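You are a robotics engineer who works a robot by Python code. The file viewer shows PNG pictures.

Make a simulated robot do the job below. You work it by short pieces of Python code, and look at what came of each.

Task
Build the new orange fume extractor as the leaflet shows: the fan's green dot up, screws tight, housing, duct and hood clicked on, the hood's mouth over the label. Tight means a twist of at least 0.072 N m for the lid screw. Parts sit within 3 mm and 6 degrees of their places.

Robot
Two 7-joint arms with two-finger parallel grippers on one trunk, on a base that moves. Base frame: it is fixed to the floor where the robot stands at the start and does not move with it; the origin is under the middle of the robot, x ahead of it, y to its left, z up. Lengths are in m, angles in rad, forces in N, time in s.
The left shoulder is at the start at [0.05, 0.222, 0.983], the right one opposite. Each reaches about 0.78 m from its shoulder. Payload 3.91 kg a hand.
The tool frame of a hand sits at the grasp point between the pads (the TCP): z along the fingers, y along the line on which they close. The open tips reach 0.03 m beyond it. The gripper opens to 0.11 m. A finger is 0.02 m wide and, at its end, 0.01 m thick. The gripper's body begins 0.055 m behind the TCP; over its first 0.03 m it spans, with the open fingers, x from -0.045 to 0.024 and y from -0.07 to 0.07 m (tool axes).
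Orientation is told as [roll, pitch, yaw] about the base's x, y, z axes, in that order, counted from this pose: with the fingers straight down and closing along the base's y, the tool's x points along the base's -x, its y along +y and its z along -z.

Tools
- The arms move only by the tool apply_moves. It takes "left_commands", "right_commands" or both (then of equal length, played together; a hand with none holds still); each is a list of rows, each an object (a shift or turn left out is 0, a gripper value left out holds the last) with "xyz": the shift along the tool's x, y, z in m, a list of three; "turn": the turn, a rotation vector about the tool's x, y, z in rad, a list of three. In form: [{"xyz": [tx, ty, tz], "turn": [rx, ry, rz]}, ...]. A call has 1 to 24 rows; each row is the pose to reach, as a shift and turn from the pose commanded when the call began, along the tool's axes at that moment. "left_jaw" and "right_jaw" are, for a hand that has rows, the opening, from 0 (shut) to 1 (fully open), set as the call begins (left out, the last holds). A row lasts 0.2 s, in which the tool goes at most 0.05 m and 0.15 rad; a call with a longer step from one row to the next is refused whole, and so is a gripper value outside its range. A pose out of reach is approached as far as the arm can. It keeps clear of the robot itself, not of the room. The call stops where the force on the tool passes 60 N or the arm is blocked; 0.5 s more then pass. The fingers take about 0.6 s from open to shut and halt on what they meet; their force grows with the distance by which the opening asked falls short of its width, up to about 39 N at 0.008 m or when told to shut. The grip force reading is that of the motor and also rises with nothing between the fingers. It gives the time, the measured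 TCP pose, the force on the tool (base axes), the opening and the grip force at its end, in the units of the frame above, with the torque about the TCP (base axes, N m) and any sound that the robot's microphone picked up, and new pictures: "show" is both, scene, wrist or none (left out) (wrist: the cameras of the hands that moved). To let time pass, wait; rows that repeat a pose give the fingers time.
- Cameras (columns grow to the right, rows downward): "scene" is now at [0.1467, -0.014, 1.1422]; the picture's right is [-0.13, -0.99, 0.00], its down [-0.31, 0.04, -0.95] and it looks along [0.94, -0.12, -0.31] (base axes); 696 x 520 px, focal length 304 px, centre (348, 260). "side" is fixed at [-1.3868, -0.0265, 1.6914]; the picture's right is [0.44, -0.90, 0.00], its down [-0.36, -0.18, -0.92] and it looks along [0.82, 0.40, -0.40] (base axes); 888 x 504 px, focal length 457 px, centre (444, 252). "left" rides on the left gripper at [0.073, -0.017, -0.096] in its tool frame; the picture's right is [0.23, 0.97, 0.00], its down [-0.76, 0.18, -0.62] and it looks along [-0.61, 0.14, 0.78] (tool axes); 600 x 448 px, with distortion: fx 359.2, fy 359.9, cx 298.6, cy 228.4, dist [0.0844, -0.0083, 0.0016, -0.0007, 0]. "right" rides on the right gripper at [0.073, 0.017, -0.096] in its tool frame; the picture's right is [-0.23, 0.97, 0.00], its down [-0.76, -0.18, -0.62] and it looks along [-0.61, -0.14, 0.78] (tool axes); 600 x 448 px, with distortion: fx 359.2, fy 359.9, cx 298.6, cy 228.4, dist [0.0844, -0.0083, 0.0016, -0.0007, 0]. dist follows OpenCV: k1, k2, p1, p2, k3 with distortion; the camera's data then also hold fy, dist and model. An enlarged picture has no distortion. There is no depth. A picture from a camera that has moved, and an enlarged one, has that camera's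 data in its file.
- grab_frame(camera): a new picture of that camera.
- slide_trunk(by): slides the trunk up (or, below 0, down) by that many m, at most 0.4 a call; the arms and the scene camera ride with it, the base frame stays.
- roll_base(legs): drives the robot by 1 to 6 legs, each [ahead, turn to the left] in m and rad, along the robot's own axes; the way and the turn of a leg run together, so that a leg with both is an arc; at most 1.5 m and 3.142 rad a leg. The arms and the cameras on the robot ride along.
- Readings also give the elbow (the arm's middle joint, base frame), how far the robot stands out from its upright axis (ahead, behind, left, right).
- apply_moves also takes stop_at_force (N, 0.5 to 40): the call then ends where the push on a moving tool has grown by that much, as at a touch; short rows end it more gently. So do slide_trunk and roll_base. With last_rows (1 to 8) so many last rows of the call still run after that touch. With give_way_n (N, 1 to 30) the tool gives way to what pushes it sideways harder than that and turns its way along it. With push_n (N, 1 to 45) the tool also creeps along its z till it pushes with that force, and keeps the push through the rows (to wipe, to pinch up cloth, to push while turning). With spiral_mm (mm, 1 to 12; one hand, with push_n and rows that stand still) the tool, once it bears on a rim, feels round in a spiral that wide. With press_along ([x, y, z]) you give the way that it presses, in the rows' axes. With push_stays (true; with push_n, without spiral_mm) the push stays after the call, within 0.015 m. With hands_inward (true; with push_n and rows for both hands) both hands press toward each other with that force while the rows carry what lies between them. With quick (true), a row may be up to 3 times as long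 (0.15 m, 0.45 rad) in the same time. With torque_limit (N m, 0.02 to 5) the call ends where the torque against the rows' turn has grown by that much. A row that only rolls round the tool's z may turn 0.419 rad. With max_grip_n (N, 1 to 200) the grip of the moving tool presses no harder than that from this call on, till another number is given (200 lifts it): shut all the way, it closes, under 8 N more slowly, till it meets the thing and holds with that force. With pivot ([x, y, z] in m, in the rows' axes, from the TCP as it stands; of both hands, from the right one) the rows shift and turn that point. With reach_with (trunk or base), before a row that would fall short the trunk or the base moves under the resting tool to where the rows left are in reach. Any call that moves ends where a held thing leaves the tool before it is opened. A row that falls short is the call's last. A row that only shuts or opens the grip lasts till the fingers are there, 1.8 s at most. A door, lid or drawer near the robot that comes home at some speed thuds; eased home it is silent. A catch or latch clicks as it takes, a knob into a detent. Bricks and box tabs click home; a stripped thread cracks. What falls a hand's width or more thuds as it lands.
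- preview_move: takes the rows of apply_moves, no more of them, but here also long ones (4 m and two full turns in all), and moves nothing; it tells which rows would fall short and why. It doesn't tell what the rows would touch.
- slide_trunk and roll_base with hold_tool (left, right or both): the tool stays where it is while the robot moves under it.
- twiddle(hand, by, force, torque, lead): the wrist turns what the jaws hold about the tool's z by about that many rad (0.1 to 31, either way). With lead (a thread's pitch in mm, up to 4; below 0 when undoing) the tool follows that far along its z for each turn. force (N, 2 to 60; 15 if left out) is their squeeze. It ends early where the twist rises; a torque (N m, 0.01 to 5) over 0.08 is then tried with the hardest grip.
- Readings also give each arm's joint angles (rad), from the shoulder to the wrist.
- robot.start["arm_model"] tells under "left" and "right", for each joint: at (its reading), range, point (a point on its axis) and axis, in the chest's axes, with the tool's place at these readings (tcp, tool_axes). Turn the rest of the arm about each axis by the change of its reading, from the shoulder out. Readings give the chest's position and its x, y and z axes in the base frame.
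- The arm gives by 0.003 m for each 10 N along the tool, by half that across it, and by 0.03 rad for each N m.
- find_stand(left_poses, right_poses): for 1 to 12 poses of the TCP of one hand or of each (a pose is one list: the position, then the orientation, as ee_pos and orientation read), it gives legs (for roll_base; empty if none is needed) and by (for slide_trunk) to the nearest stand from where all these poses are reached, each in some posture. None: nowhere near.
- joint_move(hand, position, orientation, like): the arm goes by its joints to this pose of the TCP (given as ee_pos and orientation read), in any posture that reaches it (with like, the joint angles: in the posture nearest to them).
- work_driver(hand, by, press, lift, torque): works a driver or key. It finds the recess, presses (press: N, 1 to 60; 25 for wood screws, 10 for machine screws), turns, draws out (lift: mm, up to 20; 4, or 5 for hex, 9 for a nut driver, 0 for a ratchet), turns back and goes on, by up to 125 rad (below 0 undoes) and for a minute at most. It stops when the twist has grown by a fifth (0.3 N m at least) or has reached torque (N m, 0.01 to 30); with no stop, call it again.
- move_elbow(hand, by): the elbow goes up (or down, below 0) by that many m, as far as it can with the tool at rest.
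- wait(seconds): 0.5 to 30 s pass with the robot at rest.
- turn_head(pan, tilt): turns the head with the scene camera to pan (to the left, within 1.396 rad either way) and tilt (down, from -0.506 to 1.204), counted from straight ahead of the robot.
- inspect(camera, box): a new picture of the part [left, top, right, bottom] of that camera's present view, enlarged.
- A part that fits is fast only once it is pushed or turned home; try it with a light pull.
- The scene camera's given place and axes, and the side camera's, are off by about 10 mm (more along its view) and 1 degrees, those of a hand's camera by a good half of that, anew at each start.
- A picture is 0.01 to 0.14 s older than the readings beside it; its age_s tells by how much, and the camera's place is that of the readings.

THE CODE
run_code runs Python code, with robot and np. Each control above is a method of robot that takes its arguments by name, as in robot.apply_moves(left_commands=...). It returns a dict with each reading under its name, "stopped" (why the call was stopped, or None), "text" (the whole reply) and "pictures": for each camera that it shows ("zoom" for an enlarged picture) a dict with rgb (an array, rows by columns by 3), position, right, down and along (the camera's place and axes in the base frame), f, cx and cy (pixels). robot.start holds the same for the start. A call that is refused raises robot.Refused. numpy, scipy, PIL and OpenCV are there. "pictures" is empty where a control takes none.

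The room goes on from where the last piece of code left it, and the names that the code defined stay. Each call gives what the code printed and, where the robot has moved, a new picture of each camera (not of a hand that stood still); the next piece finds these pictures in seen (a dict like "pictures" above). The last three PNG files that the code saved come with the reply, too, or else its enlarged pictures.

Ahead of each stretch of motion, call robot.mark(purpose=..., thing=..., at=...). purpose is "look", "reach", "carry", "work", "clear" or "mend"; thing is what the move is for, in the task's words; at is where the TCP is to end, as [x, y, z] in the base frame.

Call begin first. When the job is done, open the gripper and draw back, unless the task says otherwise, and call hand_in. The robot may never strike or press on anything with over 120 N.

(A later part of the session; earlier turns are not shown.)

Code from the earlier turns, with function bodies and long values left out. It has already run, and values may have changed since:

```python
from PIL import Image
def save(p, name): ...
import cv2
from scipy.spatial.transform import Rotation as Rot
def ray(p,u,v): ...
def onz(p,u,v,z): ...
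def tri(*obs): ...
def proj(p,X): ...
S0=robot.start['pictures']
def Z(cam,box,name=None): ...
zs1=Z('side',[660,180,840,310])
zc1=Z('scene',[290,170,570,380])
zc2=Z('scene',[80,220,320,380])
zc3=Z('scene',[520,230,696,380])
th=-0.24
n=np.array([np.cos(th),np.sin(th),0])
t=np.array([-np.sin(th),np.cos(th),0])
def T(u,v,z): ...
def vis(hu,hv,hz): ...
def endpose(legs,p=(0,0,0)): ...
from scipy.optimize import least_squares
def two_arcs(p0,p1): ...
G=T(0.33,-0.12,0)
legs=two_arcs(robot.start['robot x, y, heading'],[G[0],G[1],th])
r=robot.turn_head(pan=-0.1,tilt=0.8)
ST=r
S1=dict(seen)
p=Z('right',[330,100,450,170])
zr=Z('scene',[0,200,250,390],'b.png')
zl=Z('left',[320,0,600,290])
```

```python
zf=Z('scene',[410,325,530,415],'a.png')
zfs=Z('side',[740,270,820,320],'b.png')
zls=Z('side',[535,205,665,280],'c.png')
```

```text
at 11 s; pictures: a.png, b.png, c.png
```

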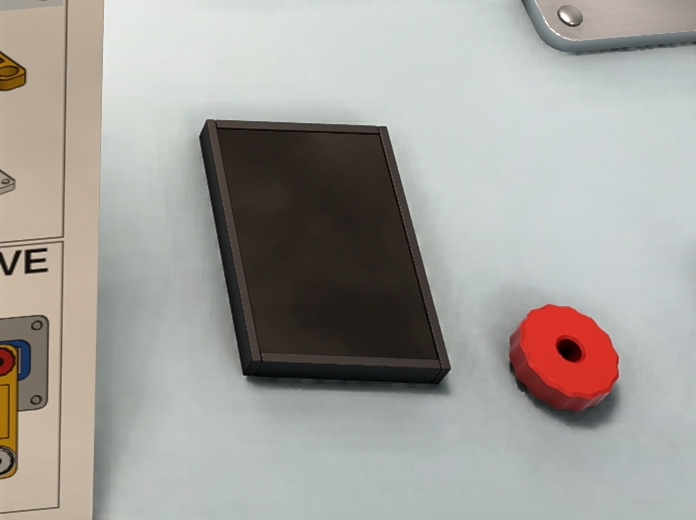

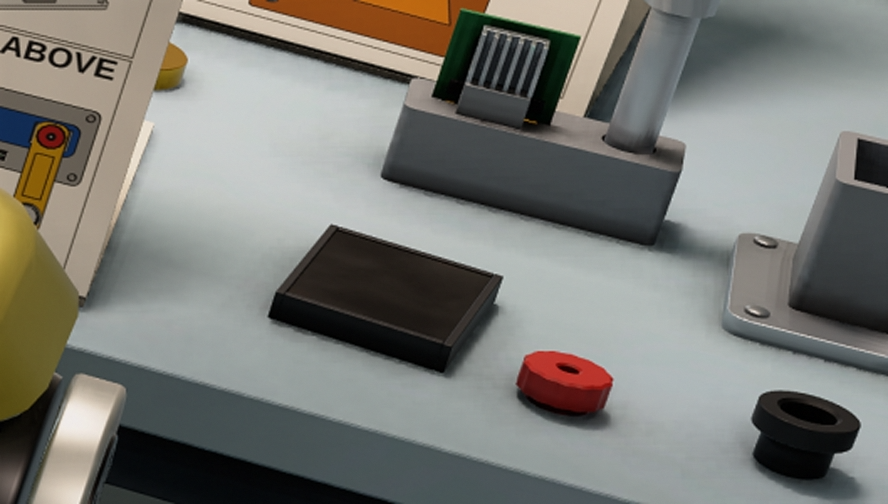

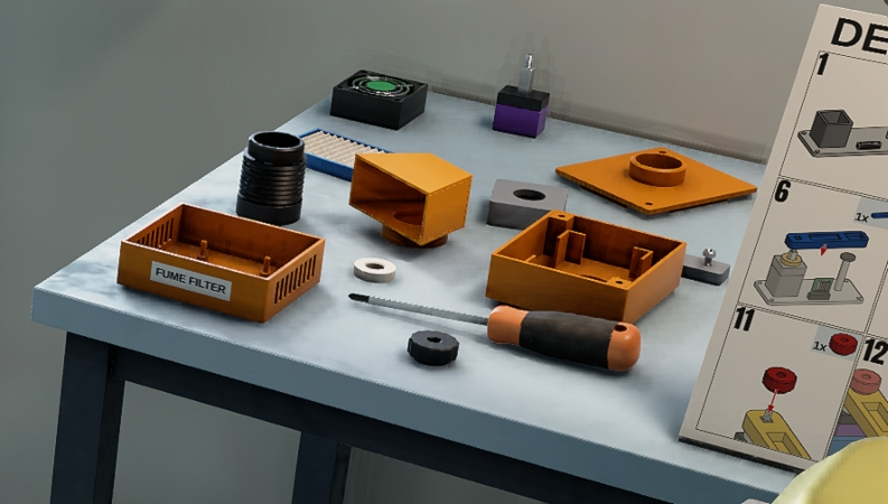

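```python
OBS=[]  # (cam, pic, name, u, v, sigma px)
def add(cam,p,pts,sig=1.0):
    q={k:v for k,v in p.items() if k!='rgb'}
    for nme,(u,v) in pts.items(): OBS.append((cam,q,nme,float(u),float(v),sig))
CAMS=['scene','side','left','right']
CAL={c:np.zeros(6) for c in CAMS}
def corr(cam,p,c=None):
    c=CAL[cam] if c is None else c
    R=np.array([p['right'],p['down'],p['along']],float).T
    U,_,Vt=np.linalg.svd(R); R=U@Vt
    q=dict(p); q['position']=np.array(p['position'])+R@c[:3]
    R2=R@Rot.from_rotvec(c[3:]).as_matrix()
    q['right'],q['down'],q['along']=R2.T
    return q
PTS={}; SAMEZ=[]; PRI={}
def bundle(verbose=True):
    global PTS
    names=sorted({o[2] for o in OBS}); names=[k for k in names if sum(o[2]==k for o in OBS)>=2 or k in PRI]
    ob=[o for o in OBS if o[2] in names]
    x0=np.concatenate([CAL[c] for c in CAMS]+[PTS[k] if k in PTS else (PRI[k][0] if k in PRI else tri(*[(corr(o[0],o[1]),o[3],o[4]) for o in ob if o[2]==k])[0]) for k in names])
    idx={k:24+3*i for i,k in enumerate(names)}
    pics={}
    for o in ob: pics[id(o[1])]=(o[0],o[1])
    def f(x):
        cal={c:x[6*i:6*i+6] for i,c in enumerate(CAMS)}
        cp={k:corr(c,p,cal[c]) for k,(c,p) in pics.items()}
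        res=[]
        for o in ob:
            res+=list((proj(cp[id(o[1])],x[idx[o[2]]:idx[o[2]]+3])-[o[3],o[4]])/o[5])
        for c in CAMS:
            s=1 if c in('scene','side') else 0.6
            res+=list(cal[c]/np.array([.007,.007,.012,.012,.012,.012])/s)
        for g,sg in SAMEZ:
            zs=np.array([x[idx[k]+2] for k in g if k in idx]); res+=list((zs-zs.mean())/sg)
        for k,(X,sg) in PRI.items():
            if k in idx: res+=list((x[idx[k]:idx[k]+3]-X)/sg)
        return np.array(res)
    s=least_squares(f,x0,x_scale=0.01,loss='soft_l1',f_scale=2.0)
    for i,c in enumerate(CAMS): CAL[c]=s.x[6*i:6*i+6]
    PTS={k:s.x[idx[k]:idx[k]+3] for k in names}
    rr=f(s.x)
    if verbose:
        for c in CAMS: print(c,CAL[c])
        print('rms',np.sqrt(np.mean(rr[:2*len(ob)]**2)))
        for i,o in enumerate(ob):
            if np.hypot(*rr[2*i:2*i+2])>3: print('bad',o[0],o[2],rr[2*i:2*i+2]*o[5])
    return s
add('scene',zf,dict(pad1=(208,120),pad2=(386,126),pad3=(451,368),pad4=(251,361),red=(570,349),rivet=(569,15)),2.5)
add('side',zfs,dict(pad1=(334,225),pad2=(503,276),pad3=(452,347),pad4=(276,293),red=(567,369),rivet=(755,311)),3.5)
add('side',zls,dict(fan=(379,85),lidh1=(662,152),lidh2=(649,203),grey=(528,194),washer=(374,265),tip=(349,296),knob=(433,340),hh1=(562,217),hh2=(614,283),hood1=(357,154),hood2=(428,153),hood3=(472,175),hood4=(428,194),base1=(121,241),base2=(183,205),base3=(325,238),base4=(269,280),purple=(530,56),corner=(33,288)),3)
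add('scene',zr,dict(fan=(157,111),lidh1=(429,84),grey=(287,228),washer=(98,457),hh1=(293,287),hh2=(343,403),hood1=(37,312),hood2=(134,263),hood3=(177,287),hood4=(113,358),purple=(270,45)),1.5)
fl=lambda u,v:(599-u,447-v)
add('left',zl,dict(lidh1=fl(375,55),lidh2=fl(365,126),grey=fl(291,154),washer=fl(183,293),tip=fl(158,356),knob=fl(203,436),hh1=fl(303,210),hh2=fl(330,313),hood1=fl(162,188),hood2=fl(213,169),hood3=fl(238,199),hood4=fl(203,242),base2=fl(28,294),base3=fl(129,320)),1.5)
add('scene',zc2,dict(fan=(409,119),lidh1=(612,130),lidh2=(599,165),grey=(507,175),washer=(366,265),tip=(328,307),knob=(396,344),hh1=(526,187),hh2=(570,238),hood1=(349,173),hood4=(400,194),hood3=(447,169),base1=(48,314),base2=(159,250),base3=(299,257),base4=(208,322),purple=(507,81)),1.5)
add('scene',zc3,dict(pad1=(204,331),pad2=(319,343),pad3=(393,423),pad4=(263,408),red=(470,418),rivet=(422,323)),2)
add('scene',S1['scene'],dict(fTL=(107,255),fTR=(432,237),fBR=(426,415),fBL=(161,441),rTL=(261,133),rTR=(464,132),rivet2=(504,326)),1)
add('scene',zc1,dict(fTL=(62,55),fTR=(612,60),fBR=(638,474),fBL=(32,437),rTL=(246,25),rTR=(626,30)),2)
add('right',S1['right'],dict(fTR=(259,72),rTR=(223,293)),1)
add('right',S0['right'],dict(fBR=(97,201),fBL=(424,199),pad3=(12,221),pad4=(62,224)),1)
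add('left',S1['left'],dict(fTL=(342,142),rTL=(180,324)),1)
add('left',S0['left'],dict(knob=(226,292),tip=(265,327),corner=(406,312)),1.5)
add('scene',S0['scene'],dict(corner=(62,345)),1)
add('side',zs1,dict(rTR=(716,136),fBR=(422,464)),2)
SAMEZ+=[(['pad1','pad2','pad3','pad4'],0.0005),(['base1','base2','base3','base4'],0.0005),(['hood1','hood2','hood3','hood4'],0.0005),(['hh1','hh2'],0.0005),(['lidh1','lidh2'],0.0005),(['fBL','fBR'],0.001)]
s=bundle()
for k,X in PTS.items(): print(k,X,'uv',round(X@n,3),round(X@t,3))
for a,b in [('pad1','pad2'),('pad2','pad3'),('pad3','pad4'),('pad4','pad1'),('base1','base2'),('base2','base3'),('base3','base4'),('hh1','hh2'),('lidh1','lidh2')]:
    d=PTS[b]-PTS[a]; print(a,b,np.linalg.norm(d).round(4),np.arctan2(d[1],d[0]).round(3))
```

```text
scene [ 0.0007  0.0118 -0.0068 -0.0109 -0.02   -0.0013]
side [-0.003  -0.0022 -0.0078 -0.004  -0.001   0.0005]
left [-0.0001  0.0021 -0.0055  0.0008  0.0019  0.0076]
right [-0.0022  0.0063 -0.0072 -0.0093 -0.0025 -0.0089]
rms 0.5593057324168678
bad scene lidh1 [-5.8293 -0.8169]
base1 [0.7071 0.4146 0.8378] uv 0.588 0.571
base2 [0.8018 0.3936 0.8378] uv 0.685 0.573
base3 [0.7768 0.2813 0.8378] uv 0.688 0.458
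base4 [0.6828 0.3025 0.8378] uv 0.591 0.456
corner [0.6827 0.4703 0.7984] uv 0.551 0.619
fBL [0.6156 0.0186 0.8042] uv 0.594 0.164
fBR [ 0.5251 -0.3927  0.8042] uv 0.603 -0.257
fTL [ 0.7647 -0.0138  1.0648] uv 0.746 0.168
fTR [ 0.6701 -0.4274  1.0626] uv 0.753 -0.256
fan [1.1733 0.3101 0.8256] uv 1.066 0.58
grey [0.9836 0.1649 0.8202] uv 0.916 0.394
hh1 [0.8974 0.1318 0.8392] uv 0.84 0.341
hh2 [0.7836 0.0805 0.839 ] uv 0.742 0.264
hood1 [0.9133 0.2876 0.8563] uv 0.819 0.496
hood2 [0.9409 0.2374 0.8564] uv 0.857 0.454
hood3 [0.9053 0.1998 0.8565] uv 0.832 0.409
hood4 [0.853  0.2234 0.8562] uv 0.775 0.42
knob [0.68   0.1865 0.8141] uv 0.616 0.343
lidh1 [1.1594 0.0806 0.8084] uv 1.107 0.354
lidh2 [1.0354 0.0798 0.8084] uv 0.987 0.324
pad1 [ 0.6221 -0.4834  0.8091] uv 0.719 -0.322
pad2 [ 0.6023 -0.5372  0.8092] uv 0.713 -0.379
pad3 [ 0.5296 -0.5105  0.8092] uv 0.636 -0.37
pad4 [ 0.5489 -0.4558  0.8091] uv 0.642 -0.312
purple [1.1828 0.1955 0.8665] uv 1.102 0.471
rTL [ 1.0725 -0.2426  1.063 ] uv 1.099 0.019
rTR [ 0.9359 -0.6431  1.0627] uv 1.062 -0.402
red [ 0.5228 -0.5446  0.8135] uv 0.637 -0.405
rivet [ 0.62   -0.6217  0.8061] uv 0.75 -0.457
tip [0.7508 0.256  0.8079] uv 0.668 0.427
washer [0.8129 0.2486 0.8102] uv 0.731 0.435
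pad1 pad2 0.0573 -1.923
pad2 pad3 0.0775 2.79
pad3 pad4 0.058 1.23
pad4 pad1 0.0782 -0.36
base1 base2 0.097 -0.218
base2 base3 0.1151 -1.79
base3 base4 0.0963 2.92
hh1 hh2 0.1248 -2.718
lidh1 lidh2 0.124 -3.135
at 11 s; pictures: none, as the robot has not moved
```

```python
R0=np.diag([-1.,1,-1])
def Rm(o): return Rot.from_euler('xyz',o).as_matrix()@R0
def Ry(yaw): return Rm([0,0,yaw])
def eul(R): return Rot.from_matrix(R@R0.T).as_euler('xyz')
def upd(r):
    global ST
    if 'left_ee_pos' in r: ST=r
    return r
def pose(h): return np.array(ST[h+'_ee_pos'],float),Rm(ST[h+'_orientation'])
def brief(r=None,hs=('left','right')):
    r=r or ST
    extra=[l for l in r['text'].split('\n') if not any(l.startswith(k) for k in ('left_','right_','trunk tr','robot x','stands out','chest','head pan','time'))]
    print('t',r['time'],'stopped',r['stopped'],extra)
    for h in hs: print(' ',h,r[h+'_ee_pos'],r[h+'_orientation'],'F',r[h+'_ft_force'],'T',r[h+'_ft_torque'],'w',r[h+'_grip_width'],'g',r[h+'_grasp_force'],'\n     q',r[h+'_joint angles'],'el',r[h+'_elbow'])
def curve(P0,Ra,wps,rnd=0.04):
    # wps: list of (pos,R); dense path with rounded corners
    Ps=[np.array(P0,float)]+[np.array(w[0],float) for w in wps]; Rs=[Ra]+[w[1] for w in wps]
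    rv=[np.zeros(3)]
    def lerp(i,s):
        d=Rot.from_matrix(Rs[i].T@Rs[i+1]).as_rotvec()
        return Ps[i]+s*(Ps[i+1]-Ps[i]), Rs[i]@Rot.from_rotvec(d*s).as_matrix()
    def mix(a,b,s):
        d=Rot.from_matrix(a[1].T@b[1]).as_rotvec()
        return a[0]+s*(b[0]-a[0]), a[1]@Rot.from_rotvec(d*s).as_matrix()
    L=[max(np.linalg.norm(Ps[i+1]-Ps[i]),1e-6) for i in range(len(Ps)-1)]
    out=[]
    for i in range(len(L)):
        s0=0 if i==0 else min(rnd/L[i],0.45); s1=1 if i==len(L)-1 else 1-min(rnd/L[i],0.45)
        out+=[lerp(i,s) for s in np.linspace(s0,s1,30)]
        if i<len(L)-1:
            a=lerp(i,s1); b=(Ps[i+1],Rs[i+1]); c=lerp(i+1,min(rnd/L[i+1],0.45))
            out+=[mix(mix(a,b,s),mix(b,c,s),s) for s in np.linspace(0,1,16)[1:-1]]
    return out
def plan(h,wps,v=0.045,w=0.135,rnd=0.04,N=None,start=None):
    P0,Ra=start or pose(h)
    c=curve(P0,Ra,wps,rnd)
    ds=[max(np.linalg.norm(c[i+1][0]-c[i][0])/v,Rot.from_matrix(c[i][1].T@c[i+1][1]).magnitude()/w,1e-9) for i in range(len(c)-1)]
    S=np.r_[0,np.cumsum(ds)]
    prof=lambda N: np.minimum(1,np.minimum((np.arange(N)+1)/2.0,(N-np.arange(N))/2.5))
    if N is None:
        N=1
        while prof(N).sum()<S[-1]: N+=1
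    st=np.cumsum(prof(N)); st=st/st[-1]*S[-1]
    poses=[]
    for s in st:
        i=min(np.searchsorted(S,s,side='right')-1,len(c)-2); f=min((s-S[i])/(S[i+1]-S[i]),1)
        d=Rot.from_matrix(c[i][1].T@c[i+1][1]).as_rotvec()
        poses.append((c[i][0]+f*(c[i+1][0]-c[i][0]),c[i][1]@Rot.from_rotvec(d*f).as_matrix()))
    return poses
def torows(h,poses,start=None):
    P0,Ra=start or pose(h)
    return [dict(xyz=[float(x) for x in Ra.T@(P-P0)],turn=[float(x) for x in Rot.from_matrix(Ra.T@R).as_rotvec()]) for P,R in poses]
def prev(h,wps,**k):
    ps=plan(h,wps,**k)
    if len(ps)>24: print('rows',len(ps)); ps=plan(h,wps,N=24,rnd=k.get('rnd',0.04))
    r=robot.preview_move(**{h+'_commands':torows(h,ps)}); print(len(ps),r['text']); return r
def go(h,wps,jaw=None,v=0.045,w=0.135,rnd=0.04,hold=0,quiet=False,**kw):
    ps=plan(h,wps,v=v,w=w,rnd=rnd); ps+= [ps[-1]]*hold
    while ps:
        k=len(ps) if len(ps)<=24 else (len(ps)+1)//2 if len(ps)<=48 else 24
        a={h+'_commands':torows(h,ps[:k])}; ps=ps[k:]
        if jaw is not None: a[h+'_jaw']=float(jaw); jaw=None
        r=upd(robot.apply_moves(**a,**kw))
        if r['stopped']: break
    if not quiet: brief(r,(h,))
    return r
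def go2(wl,wr,jl=None,jr=None,v=0.045,w=0.135,rnd=0.04,**kw):
    N=max(len(plan('left',wl,v,w,rnd)),len(plan('right',wr,v,w,rnd)))
    pl=plan('left',wl,v,w,rnd,N); pr=plan('right',wr,v,w,rnd,N)
    while pl:
        k=len(pl) if len(pl)<=24 else (len(pl)+1)//2 if len(pl)<=48 else 24
        a=dict(left_commands=torows('left',pl[:k]),right_commands=torows('right',pr[:k])); pl=pl[k:];pr=pr[k:]
        if jl is not None: a['left_jaw']=float(jl); jl=None
        if jr is not None: a['right_jaw']=float(jr); jr=None
        r=upd(robot.apply_moves(**a,**kw))
        if r['stopped']: break
    brief(r); return r
def grip(h,jaw,n=1,**kw):
    r=upd(robot.apply_moves(**{h+'_commands':[dict(xyz=[0,0,0])]*n,h+'_jaw':float(jaw)},**kw)); brief(r,(h,)); return r
V=lambda *a: np.array(a,float)
padc=np.mean([PTS['pad%d'%i] for i in (1,2,3,4)],0); ypad=-0.352
wp=[(V(padc[0],padc[1]-0.005,1.16),Ry(ypad)),(V(padc[0],padc[1],0.91),Ry(ypad))]
prev('right',wp+[(V(padc[0],padc[1],0.832),Ry(ypad))]);
```

```text
14 every row is in reach
at 11 s; pictures: scene, side
```

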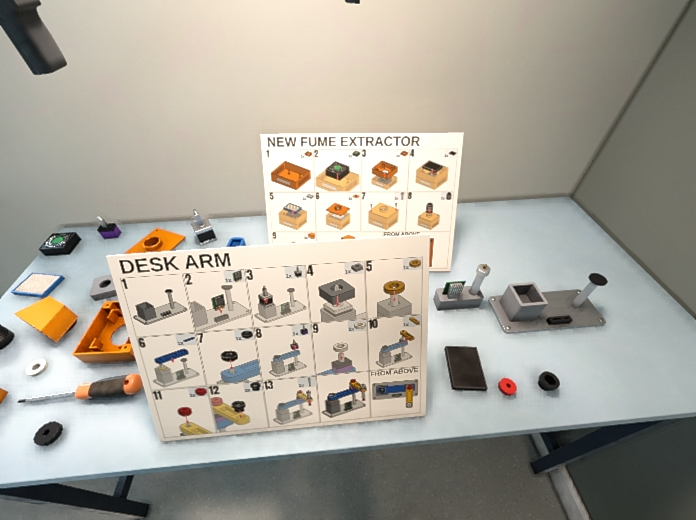

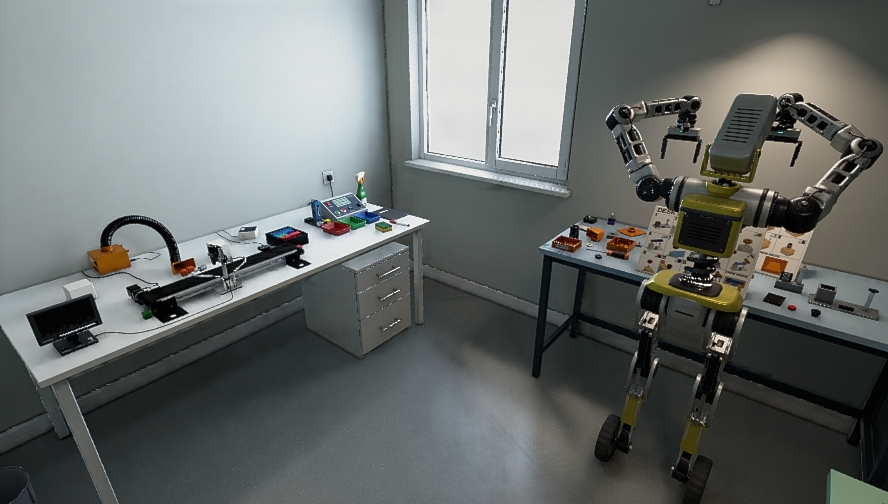

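```python
robot.mark(purpose='reach',thing='black filter pad',at=[padc[0],padc[1],0.832])
wp=[(V(padc[0]-0.002,padc[1]-0.006,1.18),Ry(ypad)),(V(padc[0],padc[1],0.90),Ry(ypad))]
go('right',wp,jaw=0.72,rnd=0.08)
```

```text
t 13.6 stopped None ["right joints allow a turn about the tool's z of: [4.887, -1.222]"]
  right [0.5741, -0.4979, 0.8985] [-0.004, 0.005, -0.351] F [-0.2, 0.3, 0.0] T [-0.03, -0.02, -0.01] w 0.079 g 0.1 
     q [1.555, 1.0, -2.094, 2.119, -1.874, 1.129, -1.822] el [0.4191, -0.6984, 1.2238]
at 14 s; pictures: scene, right, side
```

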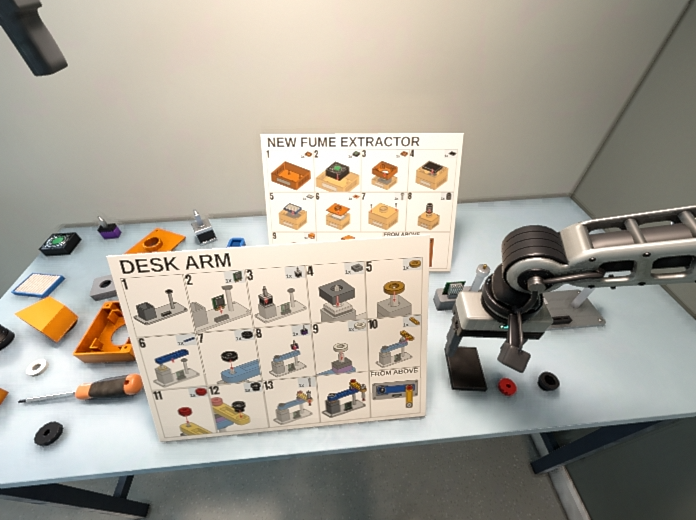

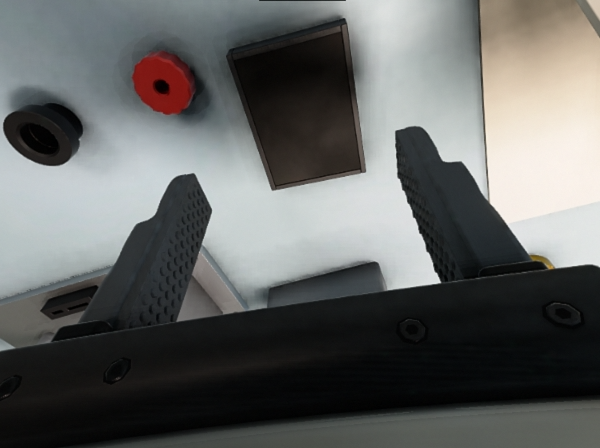

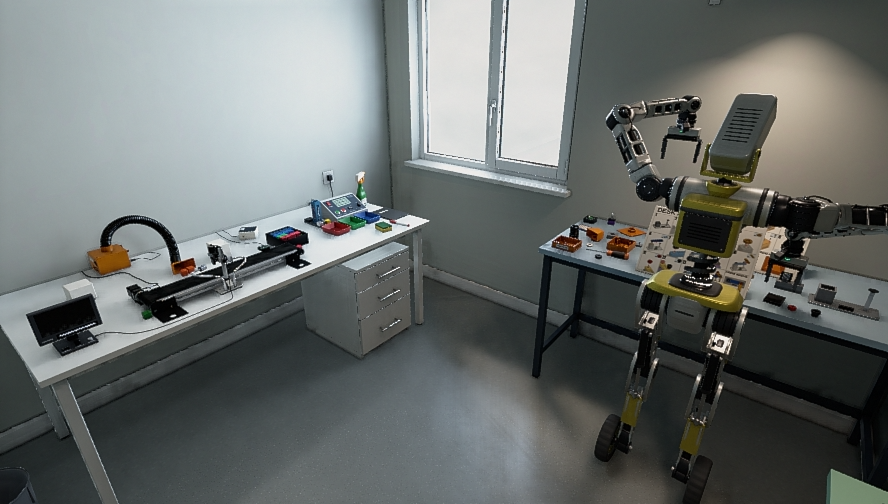

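```python
S2=dict(seen); ST2=ST
z1=Z('right',[130,0,430,224],'a.png')
z2=Z('right',[140,160,260,250],'b.png')
z3=Z('right',[370,110,490,200],'c.png')
```

```text
at 14 s; pictures: a.png, b.png, c.png
```

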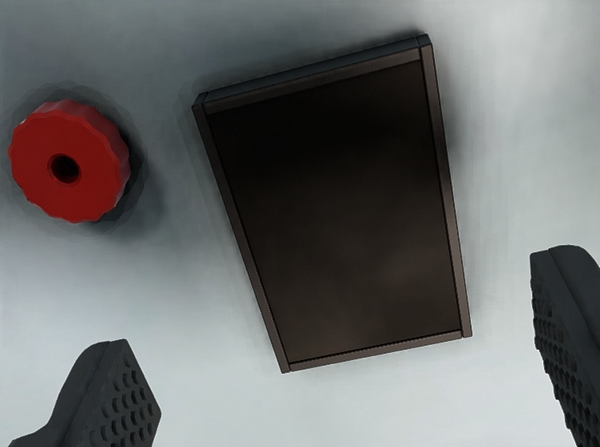

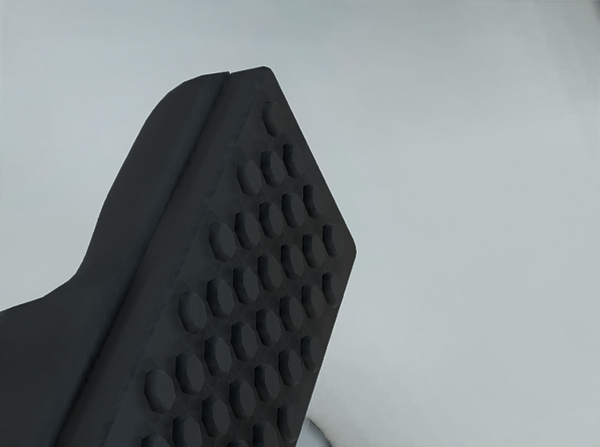

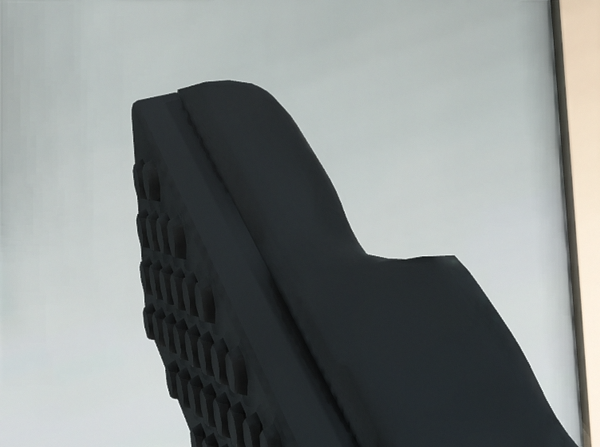

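```python
TOBS=[] # (cam,pic,P,R,w,sx,sy,u,v,sig)
def addtip(cam,p,st,h,pts,sig):
    q={k:v for k,v in p.items() if k!='rgb'}
    for (sx,sy),(u,v) in pts.items(): TOBS.append((cam,q,np.array(st[h+'_ee_pos']),Rm(st[h+'_orientation']),st[h+'_grip_width'],sx,sy,u,v,sig))
FING=np.array([0.01,0.0005,0.03]); EXTRA=[]
def bundle(verbose=True):
    global PTS,FING
    cnt={}
    for o in OBS: cnt[o[2]]=cnt.get(o[2],0)+1
    names=sorted(k for k in cnt if cnt[k]>=2 or k in PRI)
    ob=[o for o in OBS if o[2] in names]
    x0=np.concatenate([CAL[c] for c in CAMS]+[FING]+[PTS[k] if k in PTS else (PRI[k][0] if k in PRI else tri(*[(corr(o[0],o[1]),o[3],o[4]) for o in ob if o[2]==k])[0]) for k in names])
    idx={k:27+3*i for i,k in enumerate(names)}
    pics={}
    for o in ob+TOBS: pics[id(o[1])]=(o[0],o[1])
    pk=list(pics); pi={k:i for i,k in enumerate(pk)}
    base=[corr(c,p,np.zeros(6)) for c,p in pics.values()]
    PR=np.array([np.array([b['right'],b['down'],b['along']]).T for b in base]); PP=np.array([b['position'] for b in base])
    PC=np.array([CAMS.index(c) for c,p in pics.values()])
    KK=np.array([[b['f'],b.get('fy',b['f']),b['cx'],b['cy'],*(list(b['dist']) if b.get('dist') is not None else [0]*5)] for b in base])
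    oi=np.array([pi[id(o[1])] for o in ob+TOBS]); xi=np.array([idx[o[2]] for o in ob])
    uv=np.array([[o[3],o[4]] for o in ob]+[[o[7],o[8]] for o in TOBS]); sg_=np.array([o[5] for o in ob]+[o[9] for o in TOBS])
    def f(x):
        cal=x[:24].reshape(4,6); dR=Rot.from_rotvec(cal[:,3:]).as_matrix(); fg=x[24:27]
        X=x[xi[:,None]+np.arange(3)]
        if TOBS: X=np.vstack([X,[o[2]+o[3]@V(o[5]*fg[0],o[6]*(o[4]/2+fg[1]),fg[2]) for o in TOBS]])
        d=np.einsum('nij,ni->nj',PR[oi],X-PP[oi])-cal[PC[oi],:3]
        d=np.einsum('nij,ni->nj',dR[PC[oi]],d)
        a=d[:,0]/d[:,2]; b=d[:,1]/d[:,2]; K=KK[oi]; r2=a*a+b*b; ff=1+K[:,4]*r2+K[:,5]*r2*r2
        a,b=a*ff+2*K[:,6]*a*b+K[:,7]*(r2+2*a*a), b*ff+K[:,6]*(r2+2*b*b)+2*K[:,7]*a*b
        res=list(((np.c_[K[:,2]+K[:,0]*a,K[:,3]+K[:,1]*b]-uv)/sg_[:,None]).ravel())
        for i,c in enumerate(CAMS):
            s=1 if c in('scene','side') else 0.6
            res+=list(cal[i]/np.array([.007,.007,.012,.012,.012,.012])/s)
        res+=list((fg-V(0.01,0.0005,0.03))/V(0.0007,0.0007,0.0005))
        for g,sg in SAMEZ:
            zs=np.array([x[idx[k]+2] for k in g if k in idx])
            if len(zs): res+=list((zs-zs.mean())/sg)
        for k,(X,sg) in PRI.items():
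            if k in idx: res+=list((x[idx[k]:idx[k]+3]-X)/sg)
        for e in EXTRA: res+=list(e(lambda k:x[idx[k]:idx[k]+3]))
        return np.array(res)
    s=least_squares(f,x0,x_scale=0.01,loss='soft_l1',f_scale=2.0)
    for i,c in enumerate(CAMS): CAL[c]=s.x[6*i:6*i+6]
    FING=s.x[24:27]
    PTS={k:s.x[idx[k]:idx[k]+3] for k in names}
    rr=f(s.x)
    if verbose:
        for c in CAMS: print(c,CAL[c])
        print('fing',FING,'rms',np.sqrt(np.mean(rr[:2*len(uv)]**2)))
        for i,o in enumerate(ob+TOBS):
            if np.hypot(*rr[2*i:2*i+2])>2.5: print('bad',i,o[0],o[2] if i<len(ob) else 'tip',rr[2*i:2*i+2]*sg_[i])
    return s
def intool(cam,p,st,h):
    q=corr(cam,p); P=np.array(st[h+'_ee_pos']);R=Rm(st[h+'_orientation'])
    q['position']=R.T@(q['position']-P)
    for k in('right','down','along'): q[k]=R.T@q[k]
    return q
def onpl(p,u,v,ax,val):
    o,d=ray(p,u,v); return o+d*(val-o[ax])/d[ax]
add('right',z1,dict(pad3=(192,107),pad4=(433,44),pad1=(471,337),pad2=(282,374),red=(64,168),pad3b=(199,93),pad4b=(427,33)),1.2)
add('scene',zf,dict(pad3b=(440,384),pad4b=(242,375)),2.5)
add('side',zfs,dict(pad3b=(444,372),pad4b=(268,318)),3.5)
add('right',S2['right'],dict(fBR=(479,0)),50)
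addtip('right',z2,ST2,'right',{(1,-1):(267,64),(-1,-1):(357,249)},3)
addtip('right',z3,ST2,'right',{(1,1):(131,101)},3)
addtip('right',S0['right'],robot.start,'right',{(1,-1):(159,180),(-1,-1):(179,214),(1,1):(440,120)},1)
addtip('left',S0['left'],robot.start,'left',{(1,-1):(149,139),(1,1):(435,196),(-1,1):(415,232)},1)
OBS[:]=[o for o in OBS if not(o[0]=='scene' and o[2]=='lidh1' and o[3]==612) and o[5]<40]
SAMEZ+=[(['pad3b','pad4b'],0.0003)]
EXTRA+=[lambda g:(g('pad3')-g('pad3b'))[:2]/0.0002,lambda g:(g('pad4')-g('pad4b'))[:2]/0.0002]
s=bundle()
def showp(*ks):
    for k in ks: print(k,PTS[k])
showp('pad1','pad2','pad3','pad4','pad3b','pad4b','corner','fBR','red')
for a,b in [('pad1','pad2'),('pad2','pad3'),('pad3','pad4'),('pad4','pad1')]:
    d=PTS[b]-PTS[a]; print(a,b,np.linalg.norm(d).round(4),np.arctan2(d[1],d[0]).round(3))
q=intool('right',z3,ST2,'right')
for uv_ in [(131,101),(180,92),(255,85),(285,115),(367,255),(455,257),(520,350),(555,420)]: print(uv_,onpl(q,*uv_,0,0.01)-V(0,0.0395,0))
q=intool('right',S2['right'],ST2,'right')
for uv_ in [(461,162),(490,204),(530,258)]: print(uv_,onpl(q,*uv_,0,0.01)-V(0,0.0395,0))
```

```text
scene [ 0.0001  0.0108 -0.0075 -0.0111 -0.0206 -0.0064]
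side [-0.0026 -0.0027 -0.0086 -0.0061 -0.0017 -0.0041]
left [-0.     -0.0055 -0.0027 -0.0074  0.0054  0.0086]
right [ 0.0024 -0.0003 -0.0059 -0.024  -0.0113 -0.0093]
fing [0.0099 0.0015 0.0298] rms 0.6000397870444996
bad 65 scene hood4 [ 3.7954 -0.5293]
bad 95 right pad4 [-0.7716  2.4987]
bad 98 left knob [-1.4407  3.6544]
bad 119 right tip [1.2851 2.3966]
pad1 [ 0.623  -0.4828  0.8121]
pad2 [ 0.6038 -0.5372  0.8121]
pad3 [ 0.5302 -0.5105  0.8121]
pad4 [ 0.5496 -0.4559  0.8119]
pad3b [ 0.5301 -0.5105  0.8005]
pad4b [ 0.5495 -0.456   0.8005]
corner [0.681  0.4709 0.7967]
fBR [ 0.5255 -0.3926  0.8059]
red [ 0.5235 -0.5447  0.8169]
pad1 pad2 0.0576 -1.91
pad2 pad3 0.0783 2.795
pad3 pad4 0.058 1.229
pad4 pad1 0.0782 -0.352
(131, 101) [0.01   0.0014 0.0301]
(180, 92) [0.01   0.0051 0.03  ]
(255, 85) [0.01   0.0103 0.0287]
(285, 115) [0.01   0.0111 0.0233]
(367, 255) [0.01   0.0112 0.003 ]
(455, 257) [0.01   0.0159 0.0009]
(520, 350) [ 0.01    0.0162 -0.0099]
(555, 420) [ 0.01    0.0157 -0.0168]
(461, 162) [0.01   0.0158 0.0007]
(490, 204) [ 0.01    0.016  -0.0212]
(530, 258) [ 0.01    0.0166 -0.0412]
at 14 s; pictures: none, as the robot has not moved
```

```python
padc=np.mean([PTS['pad%d'%i] for i in (1,2,3,4)],0); ypad=-0.346
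go('right',[(V(padc[0],padc[1],0.8355),Ry(ypad))],v=0.03,jaw=0.66)
```

```text
t 14.8 stopped None ["right joints allow a turn about the tool's z of: [5.061, -1.222]"]
  right [0.5768, -0.4951, 0.8417] [-0.007, -0.006, -0.354] F [-3.2, -0.3, 14.1] T [-0.52, 0.25, -0.07] w 0.0729 g 0.2 
     q [1.407, 0.92, -2.121, 1.991, -1.997, 1.018, -1.784] el [0.4305, -0.6882, 1.1905]
at 15 s; pictures: scene, right, side
```

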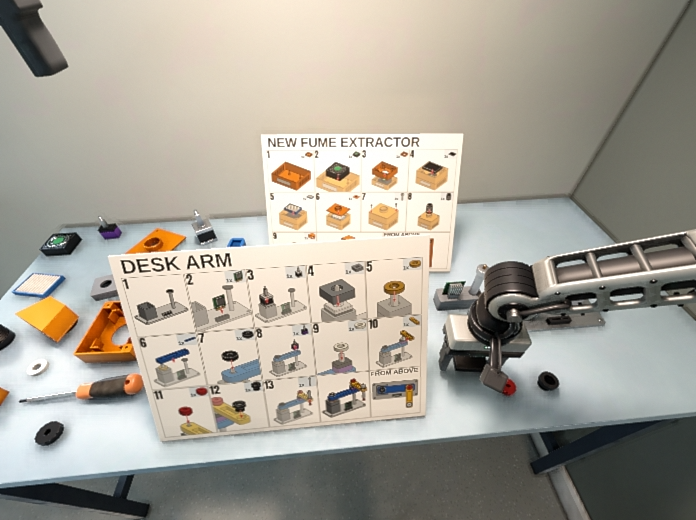

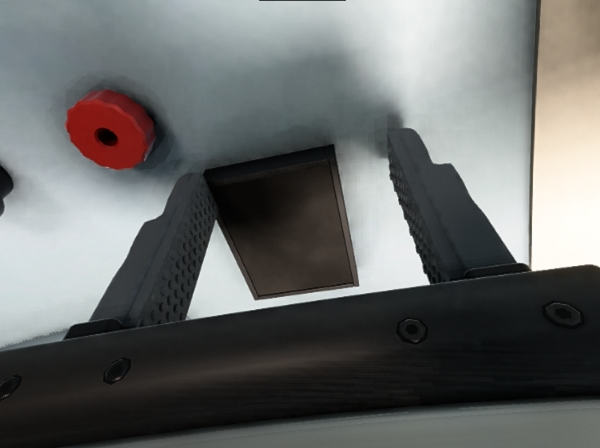

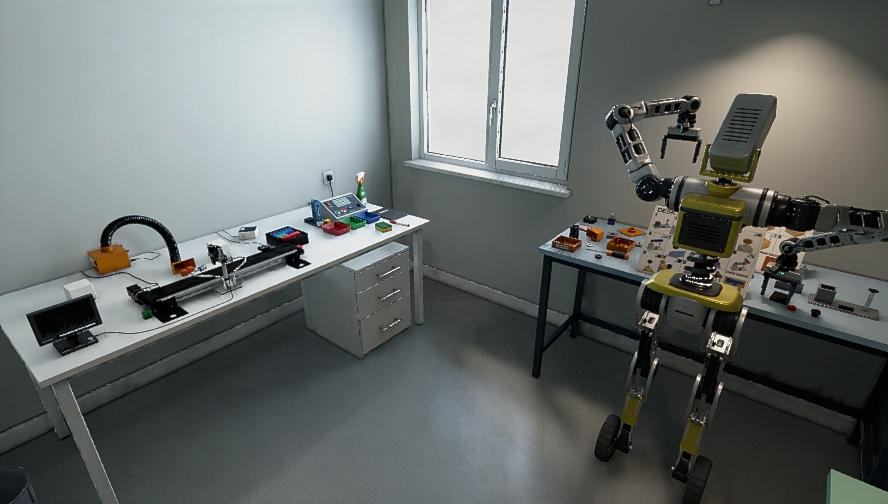

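```python
S3=dict(seen); ST3=ST
print(ST['text'])
pr=corr('right',S3['right'])
for k in ['pad1','pad2','pad3','pad4','red']: print(k,proj(pr,PTS[k]))
P,R=pose('right')
for sx in(1,-1):
  for sy in (1,-1): print(sx,sy,proj(pr,P+R@V(sx*0.01,sy*(0.0365+0.0015),0.03)))
for uv_ in [(206,177),(336,156),(357,286),(254,300)]: print(uv_,onz(pr,*uv_,0.812))
z1=Z('right',[150,100,450,324],'a.png')
z2=Z('scene',[410,325,530,415],'b.png')
z3=Z('side',[740,270,820,320],'c.png')
```

```text
time: 14.8
left_ee_pos: [0.6749, -0.0599, 1.3162]
left_orientation: [0.0, -0.002, -0.221]
left_ft_force: [-0.1, -0.6, -0.2]
left_ft_torque: [0.03, 0.01, 0.01]
left_grip_width: 0.1099
left_grasp_force: 0.1
left_joint angles: [-0.257, 2.454, 0.805, 1.78, 2.482, -1.677, 0.749]
left_elbow: [0.5068, 0.1673, 1.4587]
right_ee_pos: [0.5768, -0.4951, 0.8417]
right_orientation: [-0.007, -0.006, -0.354]
right_ft_force: [-3.2, -0.3, 14.1]
right_ft_torque: [-0.52, 0.25, -0.07]
right_grip_width: 0.0729
right_grasp_force: 0.2
right_joint angles: [1.407, 0.92, -2.121, 1.991, -1.997, 1.018, -1.784]
right_elbow: [0.4305, -0.6882, 1.1905]
right joints allow a turn about the tool's z of: [5.061, -1.222]
trunk travel left (down, up): [-0.473, 0.01]
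robot x, y, heading: [0.2947, -0.1959, -0.225]
stands out: [0.388, 0.293, 0.475, 0.519]
chest position: [0.2954, -0.1946, 1.2317]
chest axes: [[0.9757, -0.219, 0.0013], [0.219, 0.9757, -0.0008], [-0.0011, 0.001, 1.0]]
head pan, tilt: [-0.098, 0.798]
pad1 [374.8654 232.2805]
pad2 [258.236  251.6916]
pad3 [190.9742  97.2707]
pad4 [353.2311  56.6149]
red [106.2184 136.0279]
1 1 [390.4271 131.5076]
1 -1 [203.527  169.5104]
-1 1 [393.4009 176.0205]
-1 -1 [221.2281 207.6529]
(206, 177) [ 0.5575 -0.5291  0.812 ]
(336, 156) [ 0.5782 -0.4784  0.812 ]
(357, 286) [ 0.6527 -0.5076  0.812 ]
(254, 300) [ 0.6327 -0.5622  0.812 ]
at 15 s; pictures: a.png, b.png, c.png
```

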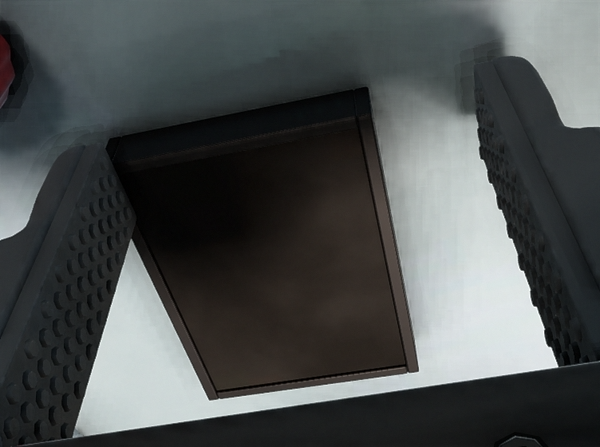

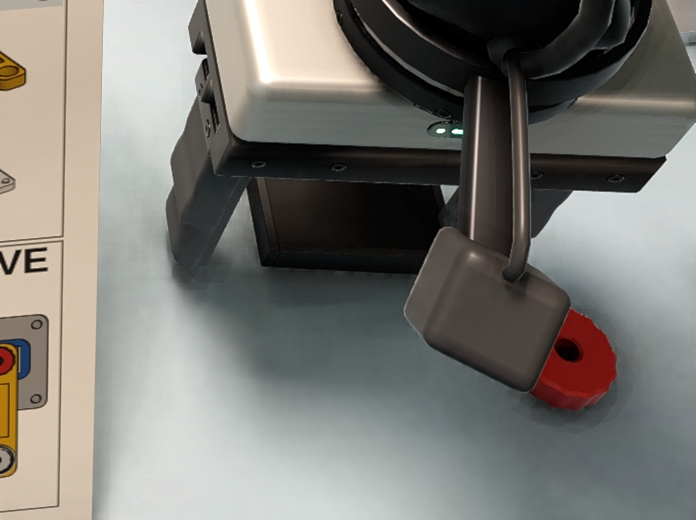

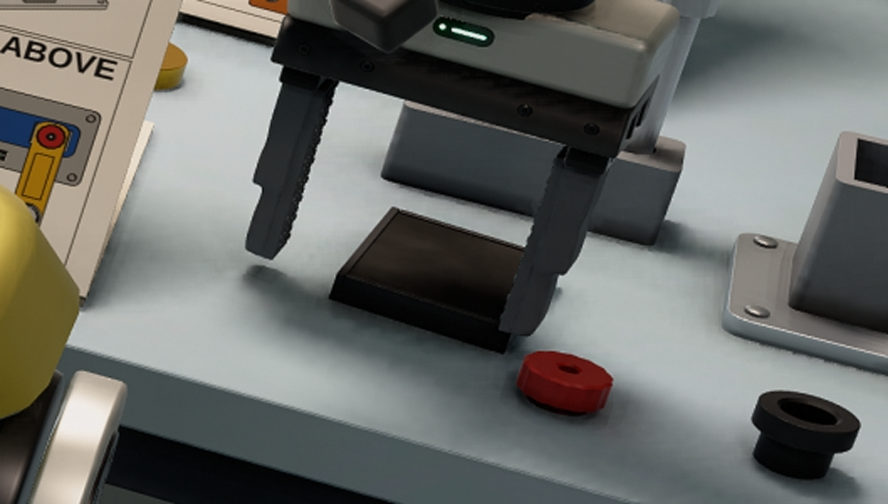

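```python
q=corr('right',z1)
c1=onz(q,418,372,0.812);c2=onz(q,209,400,0.812);c3=onz(q,107,139,0.8005);c4=onz(q,369,87,0.8005)
print(c1,c2,c3,c4)
padc=(c1+c2+c3+c4)/4; d=(c1+c2-c3-c4); ypad=np.arctan2(d[1],d[0]); print(padc,ypad,np.linalg.norm(c1-c2),np.linalg.norm(c3-c4),np.linalg.norm(d[:2])/2)
P,R=pose('right')
robot.mark(purpose='mend',thing='black filter pad',at=[padc[0],padc[1],0.8355])
# commanded pose is 6 mm below the measured one: count rows from there
st=(V(P[0],P[1],0.8365),Ry(-0.35))
ps=plan('right',[(V(P[0],P[1],0.858),Ry(-0.35)),(V(padc[0],padc[1],0.858),Ry(ypad)),(V(padc[0],padc[1],0.850),Ry(ypad))],v=0.015,rnd=0.008,start=st)
r=upd(robot.apply_moves(right_commands=torows('right',ps,st))); brief(r,('right',))
```

```text
[ 0.6535 -0.5068  0.812 ] [ 0.6332 -0.5621  0.812 ] [ 0.5583 -0.5346  0.8005] [ 0.5789 -0.4787  0.8005]
[ 0.606  -0.5206  0.8063] -0.3562677222396466 0.058901672923961354 0.05950455690590848 0.07981863652662498
t 16.4 stopped None ["right joints allow a turn about the tool's z of: [5.061, -1.047]"]
  right [0.6052, -0.5214, 0.8498] [0.004, -0.004, -0.351] F [0.1, -0.2, 1.0] T [-0.01, 0.0, -0.03] w 0.0728 g 0.1 
     q [1.464, 0.927, -2.117, 1.888, -1.869, 0.997, -1.943] el [0.4326, -0.6909, 1.2015]
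at 16 s; pictures: scene, right, side
```

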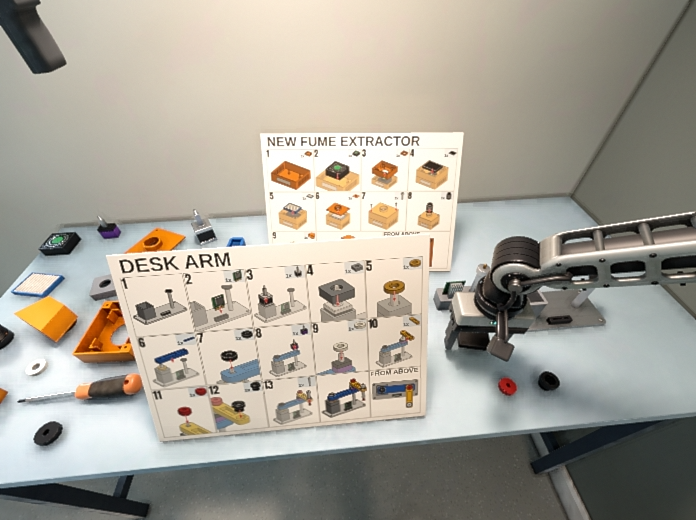

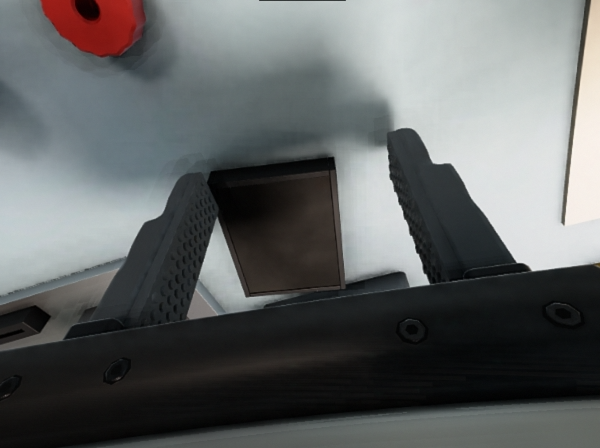

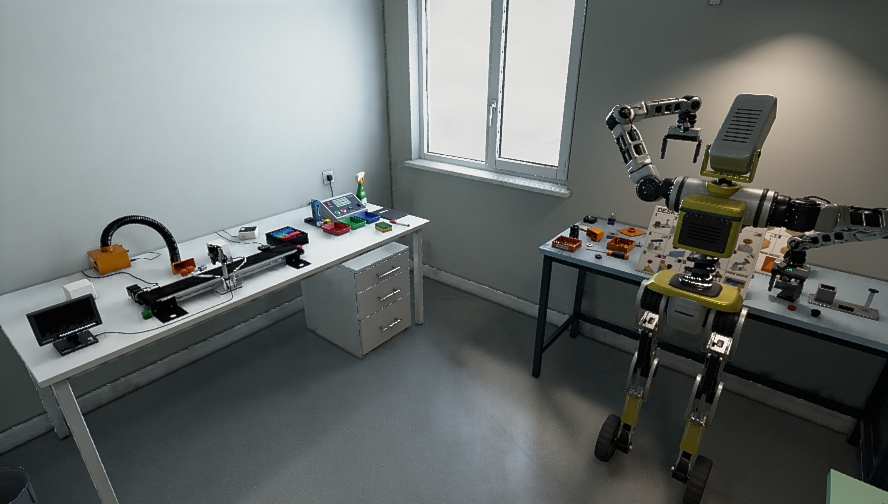

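```python
S4=dict(seen); ST4=ST
for p_ in ps: print(p_[0])
z1=Z('right',[150,100,450,324],'a.png')
z2=Z('scene',[410,290,530,380],'b.png')
z3=Z('side',[740,270,820,320],'c.png')
print(z1['age_s'])
```

```text
[ 0.5768 -0.4951  0.8432]
[ 0.5784 -0.4965  0.8561]
[ 0.5882 -0.5051  0.858 ]
[ 0.5984 -0.5139  0.858 ]
[ 0.6058 -0.5205  0.8554]
[ 0.606  -0.5206  0.85  ]
0.018
at 16 s; pictures: a.png, b.png, c.png
```

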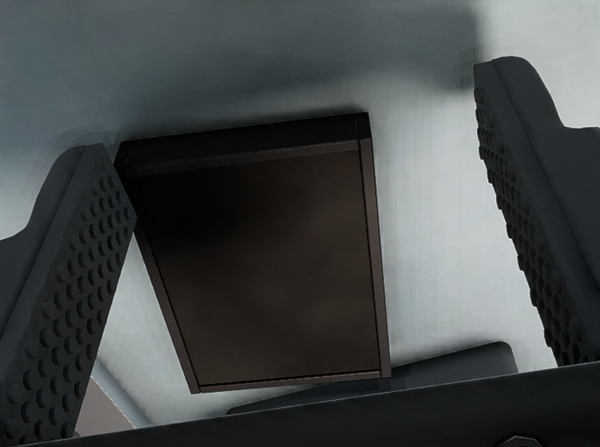

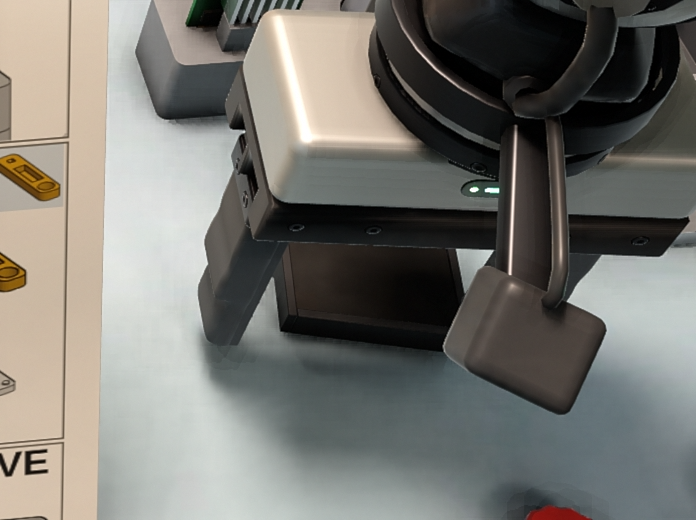

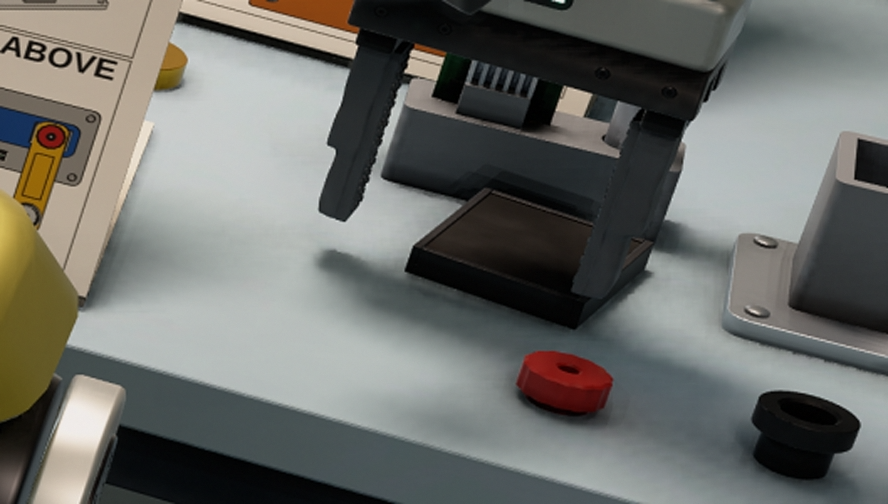

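```python
q=corr('right',z1)
c1=onz(q,391,377,0.812);c2=onz(q,190,394,0.812);c3=onz(q,121,142,0.8005);c4=onz(q,368,112,0.8005)
print(c1,c2,c3,c4)
padc=(c1+c2+c3+c4)/4; d=(c1+c2-c3-c4); ypad=np.arctan2(d[1],d[0]); print(padc,ypad,np.linalg.norm(c1-c2),np.linalg.norm(c3-c4),np.linalg.norm(d[:2])/2)
qs=corr('side',z3)
print(onz(qs,404,271,0.8005),onz(qs,574,328,0.8005),onz(qs,488,188,0.812))
uv=lambda X:(round(float(X@n),3),round(float(X@t),3),round(float(X[2]),3))
print('pad',uv(padc),'block',uv(onz(qs,381,178,0.8005)),uv(onz(qs,654,244,0.8005)))
print('pen',uv(tri((corr('scene',zc3),297,105),(corr('side',zs1),657,332))[0]), 'pcb',uv(tri((corr('scene',zc3),238,169),(corr('side',zs1),613,364))[0]))
```

```text
[ 0.6871 -0.5403  0.812 ] [ 0.6621 -0.5936  0.812 ] [ 0.5909 -0.5592  0.8005] [ 0.6157 -0.5063  0.8005]
[ 0.639  -0.5498  0.8063] -0.4465234875153506 0.05888016083358063 0.05838941636044393 0.0790916692536589
[ 0.6177 -0.5093  0.8005] [ 0.5941 -0.5614  0.8005] [ 0.6879 -0.5439  0.812 ]
pad (0.751, -0.382, 0.806) block (0.807, -0.33, 0.8) (0.812, -0.421, 0.8)
pen (0.824, -0.403, 0.918) pcb (0.823, -0.378, 0.874)
at 16 s; pictures: none, as the robot has not moved
```

```python
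robot.mark(purpose='mend',thing='black filter pad',at=[padc[0],padc[1],0.8355])
go('right',[(V(padc[0],padc[1],0.853),Ry(ypad))],v=0.025,jaw=0.74,quiet=True,show='wrist')
p=corr('right',ST and robot.grab_frame(camera='right')['pictures']['right'])
im=p['rgb'].copy()
for c in (c1,c2,c3,c4): cv2.circle(im,tuple(int(round(x)) for x in proj(p,c)),3,(0,255,0),1)
Image.fromarray(im).save('a.png'); brief(ST,('right',))
```

```text
t 17.6 stopped None ["right joints allow a turn about the tool's z of: [5.061, -0.873]"]
  right [0.6393, -0.5486, 0.8522] [0.004, 0.0, -0.452] F [-0.4, 0.0, -0.3] T [-0.03, -0.02, -0.01] w 0.081 g 0.1 
     q [1.463, 0.904, -2.073, 1.728, -1.749, 1.002, -2.019] el [0.4375, -0.6854, 1.2014]
at 18 s; pictures: scene, right, side, a.png
```

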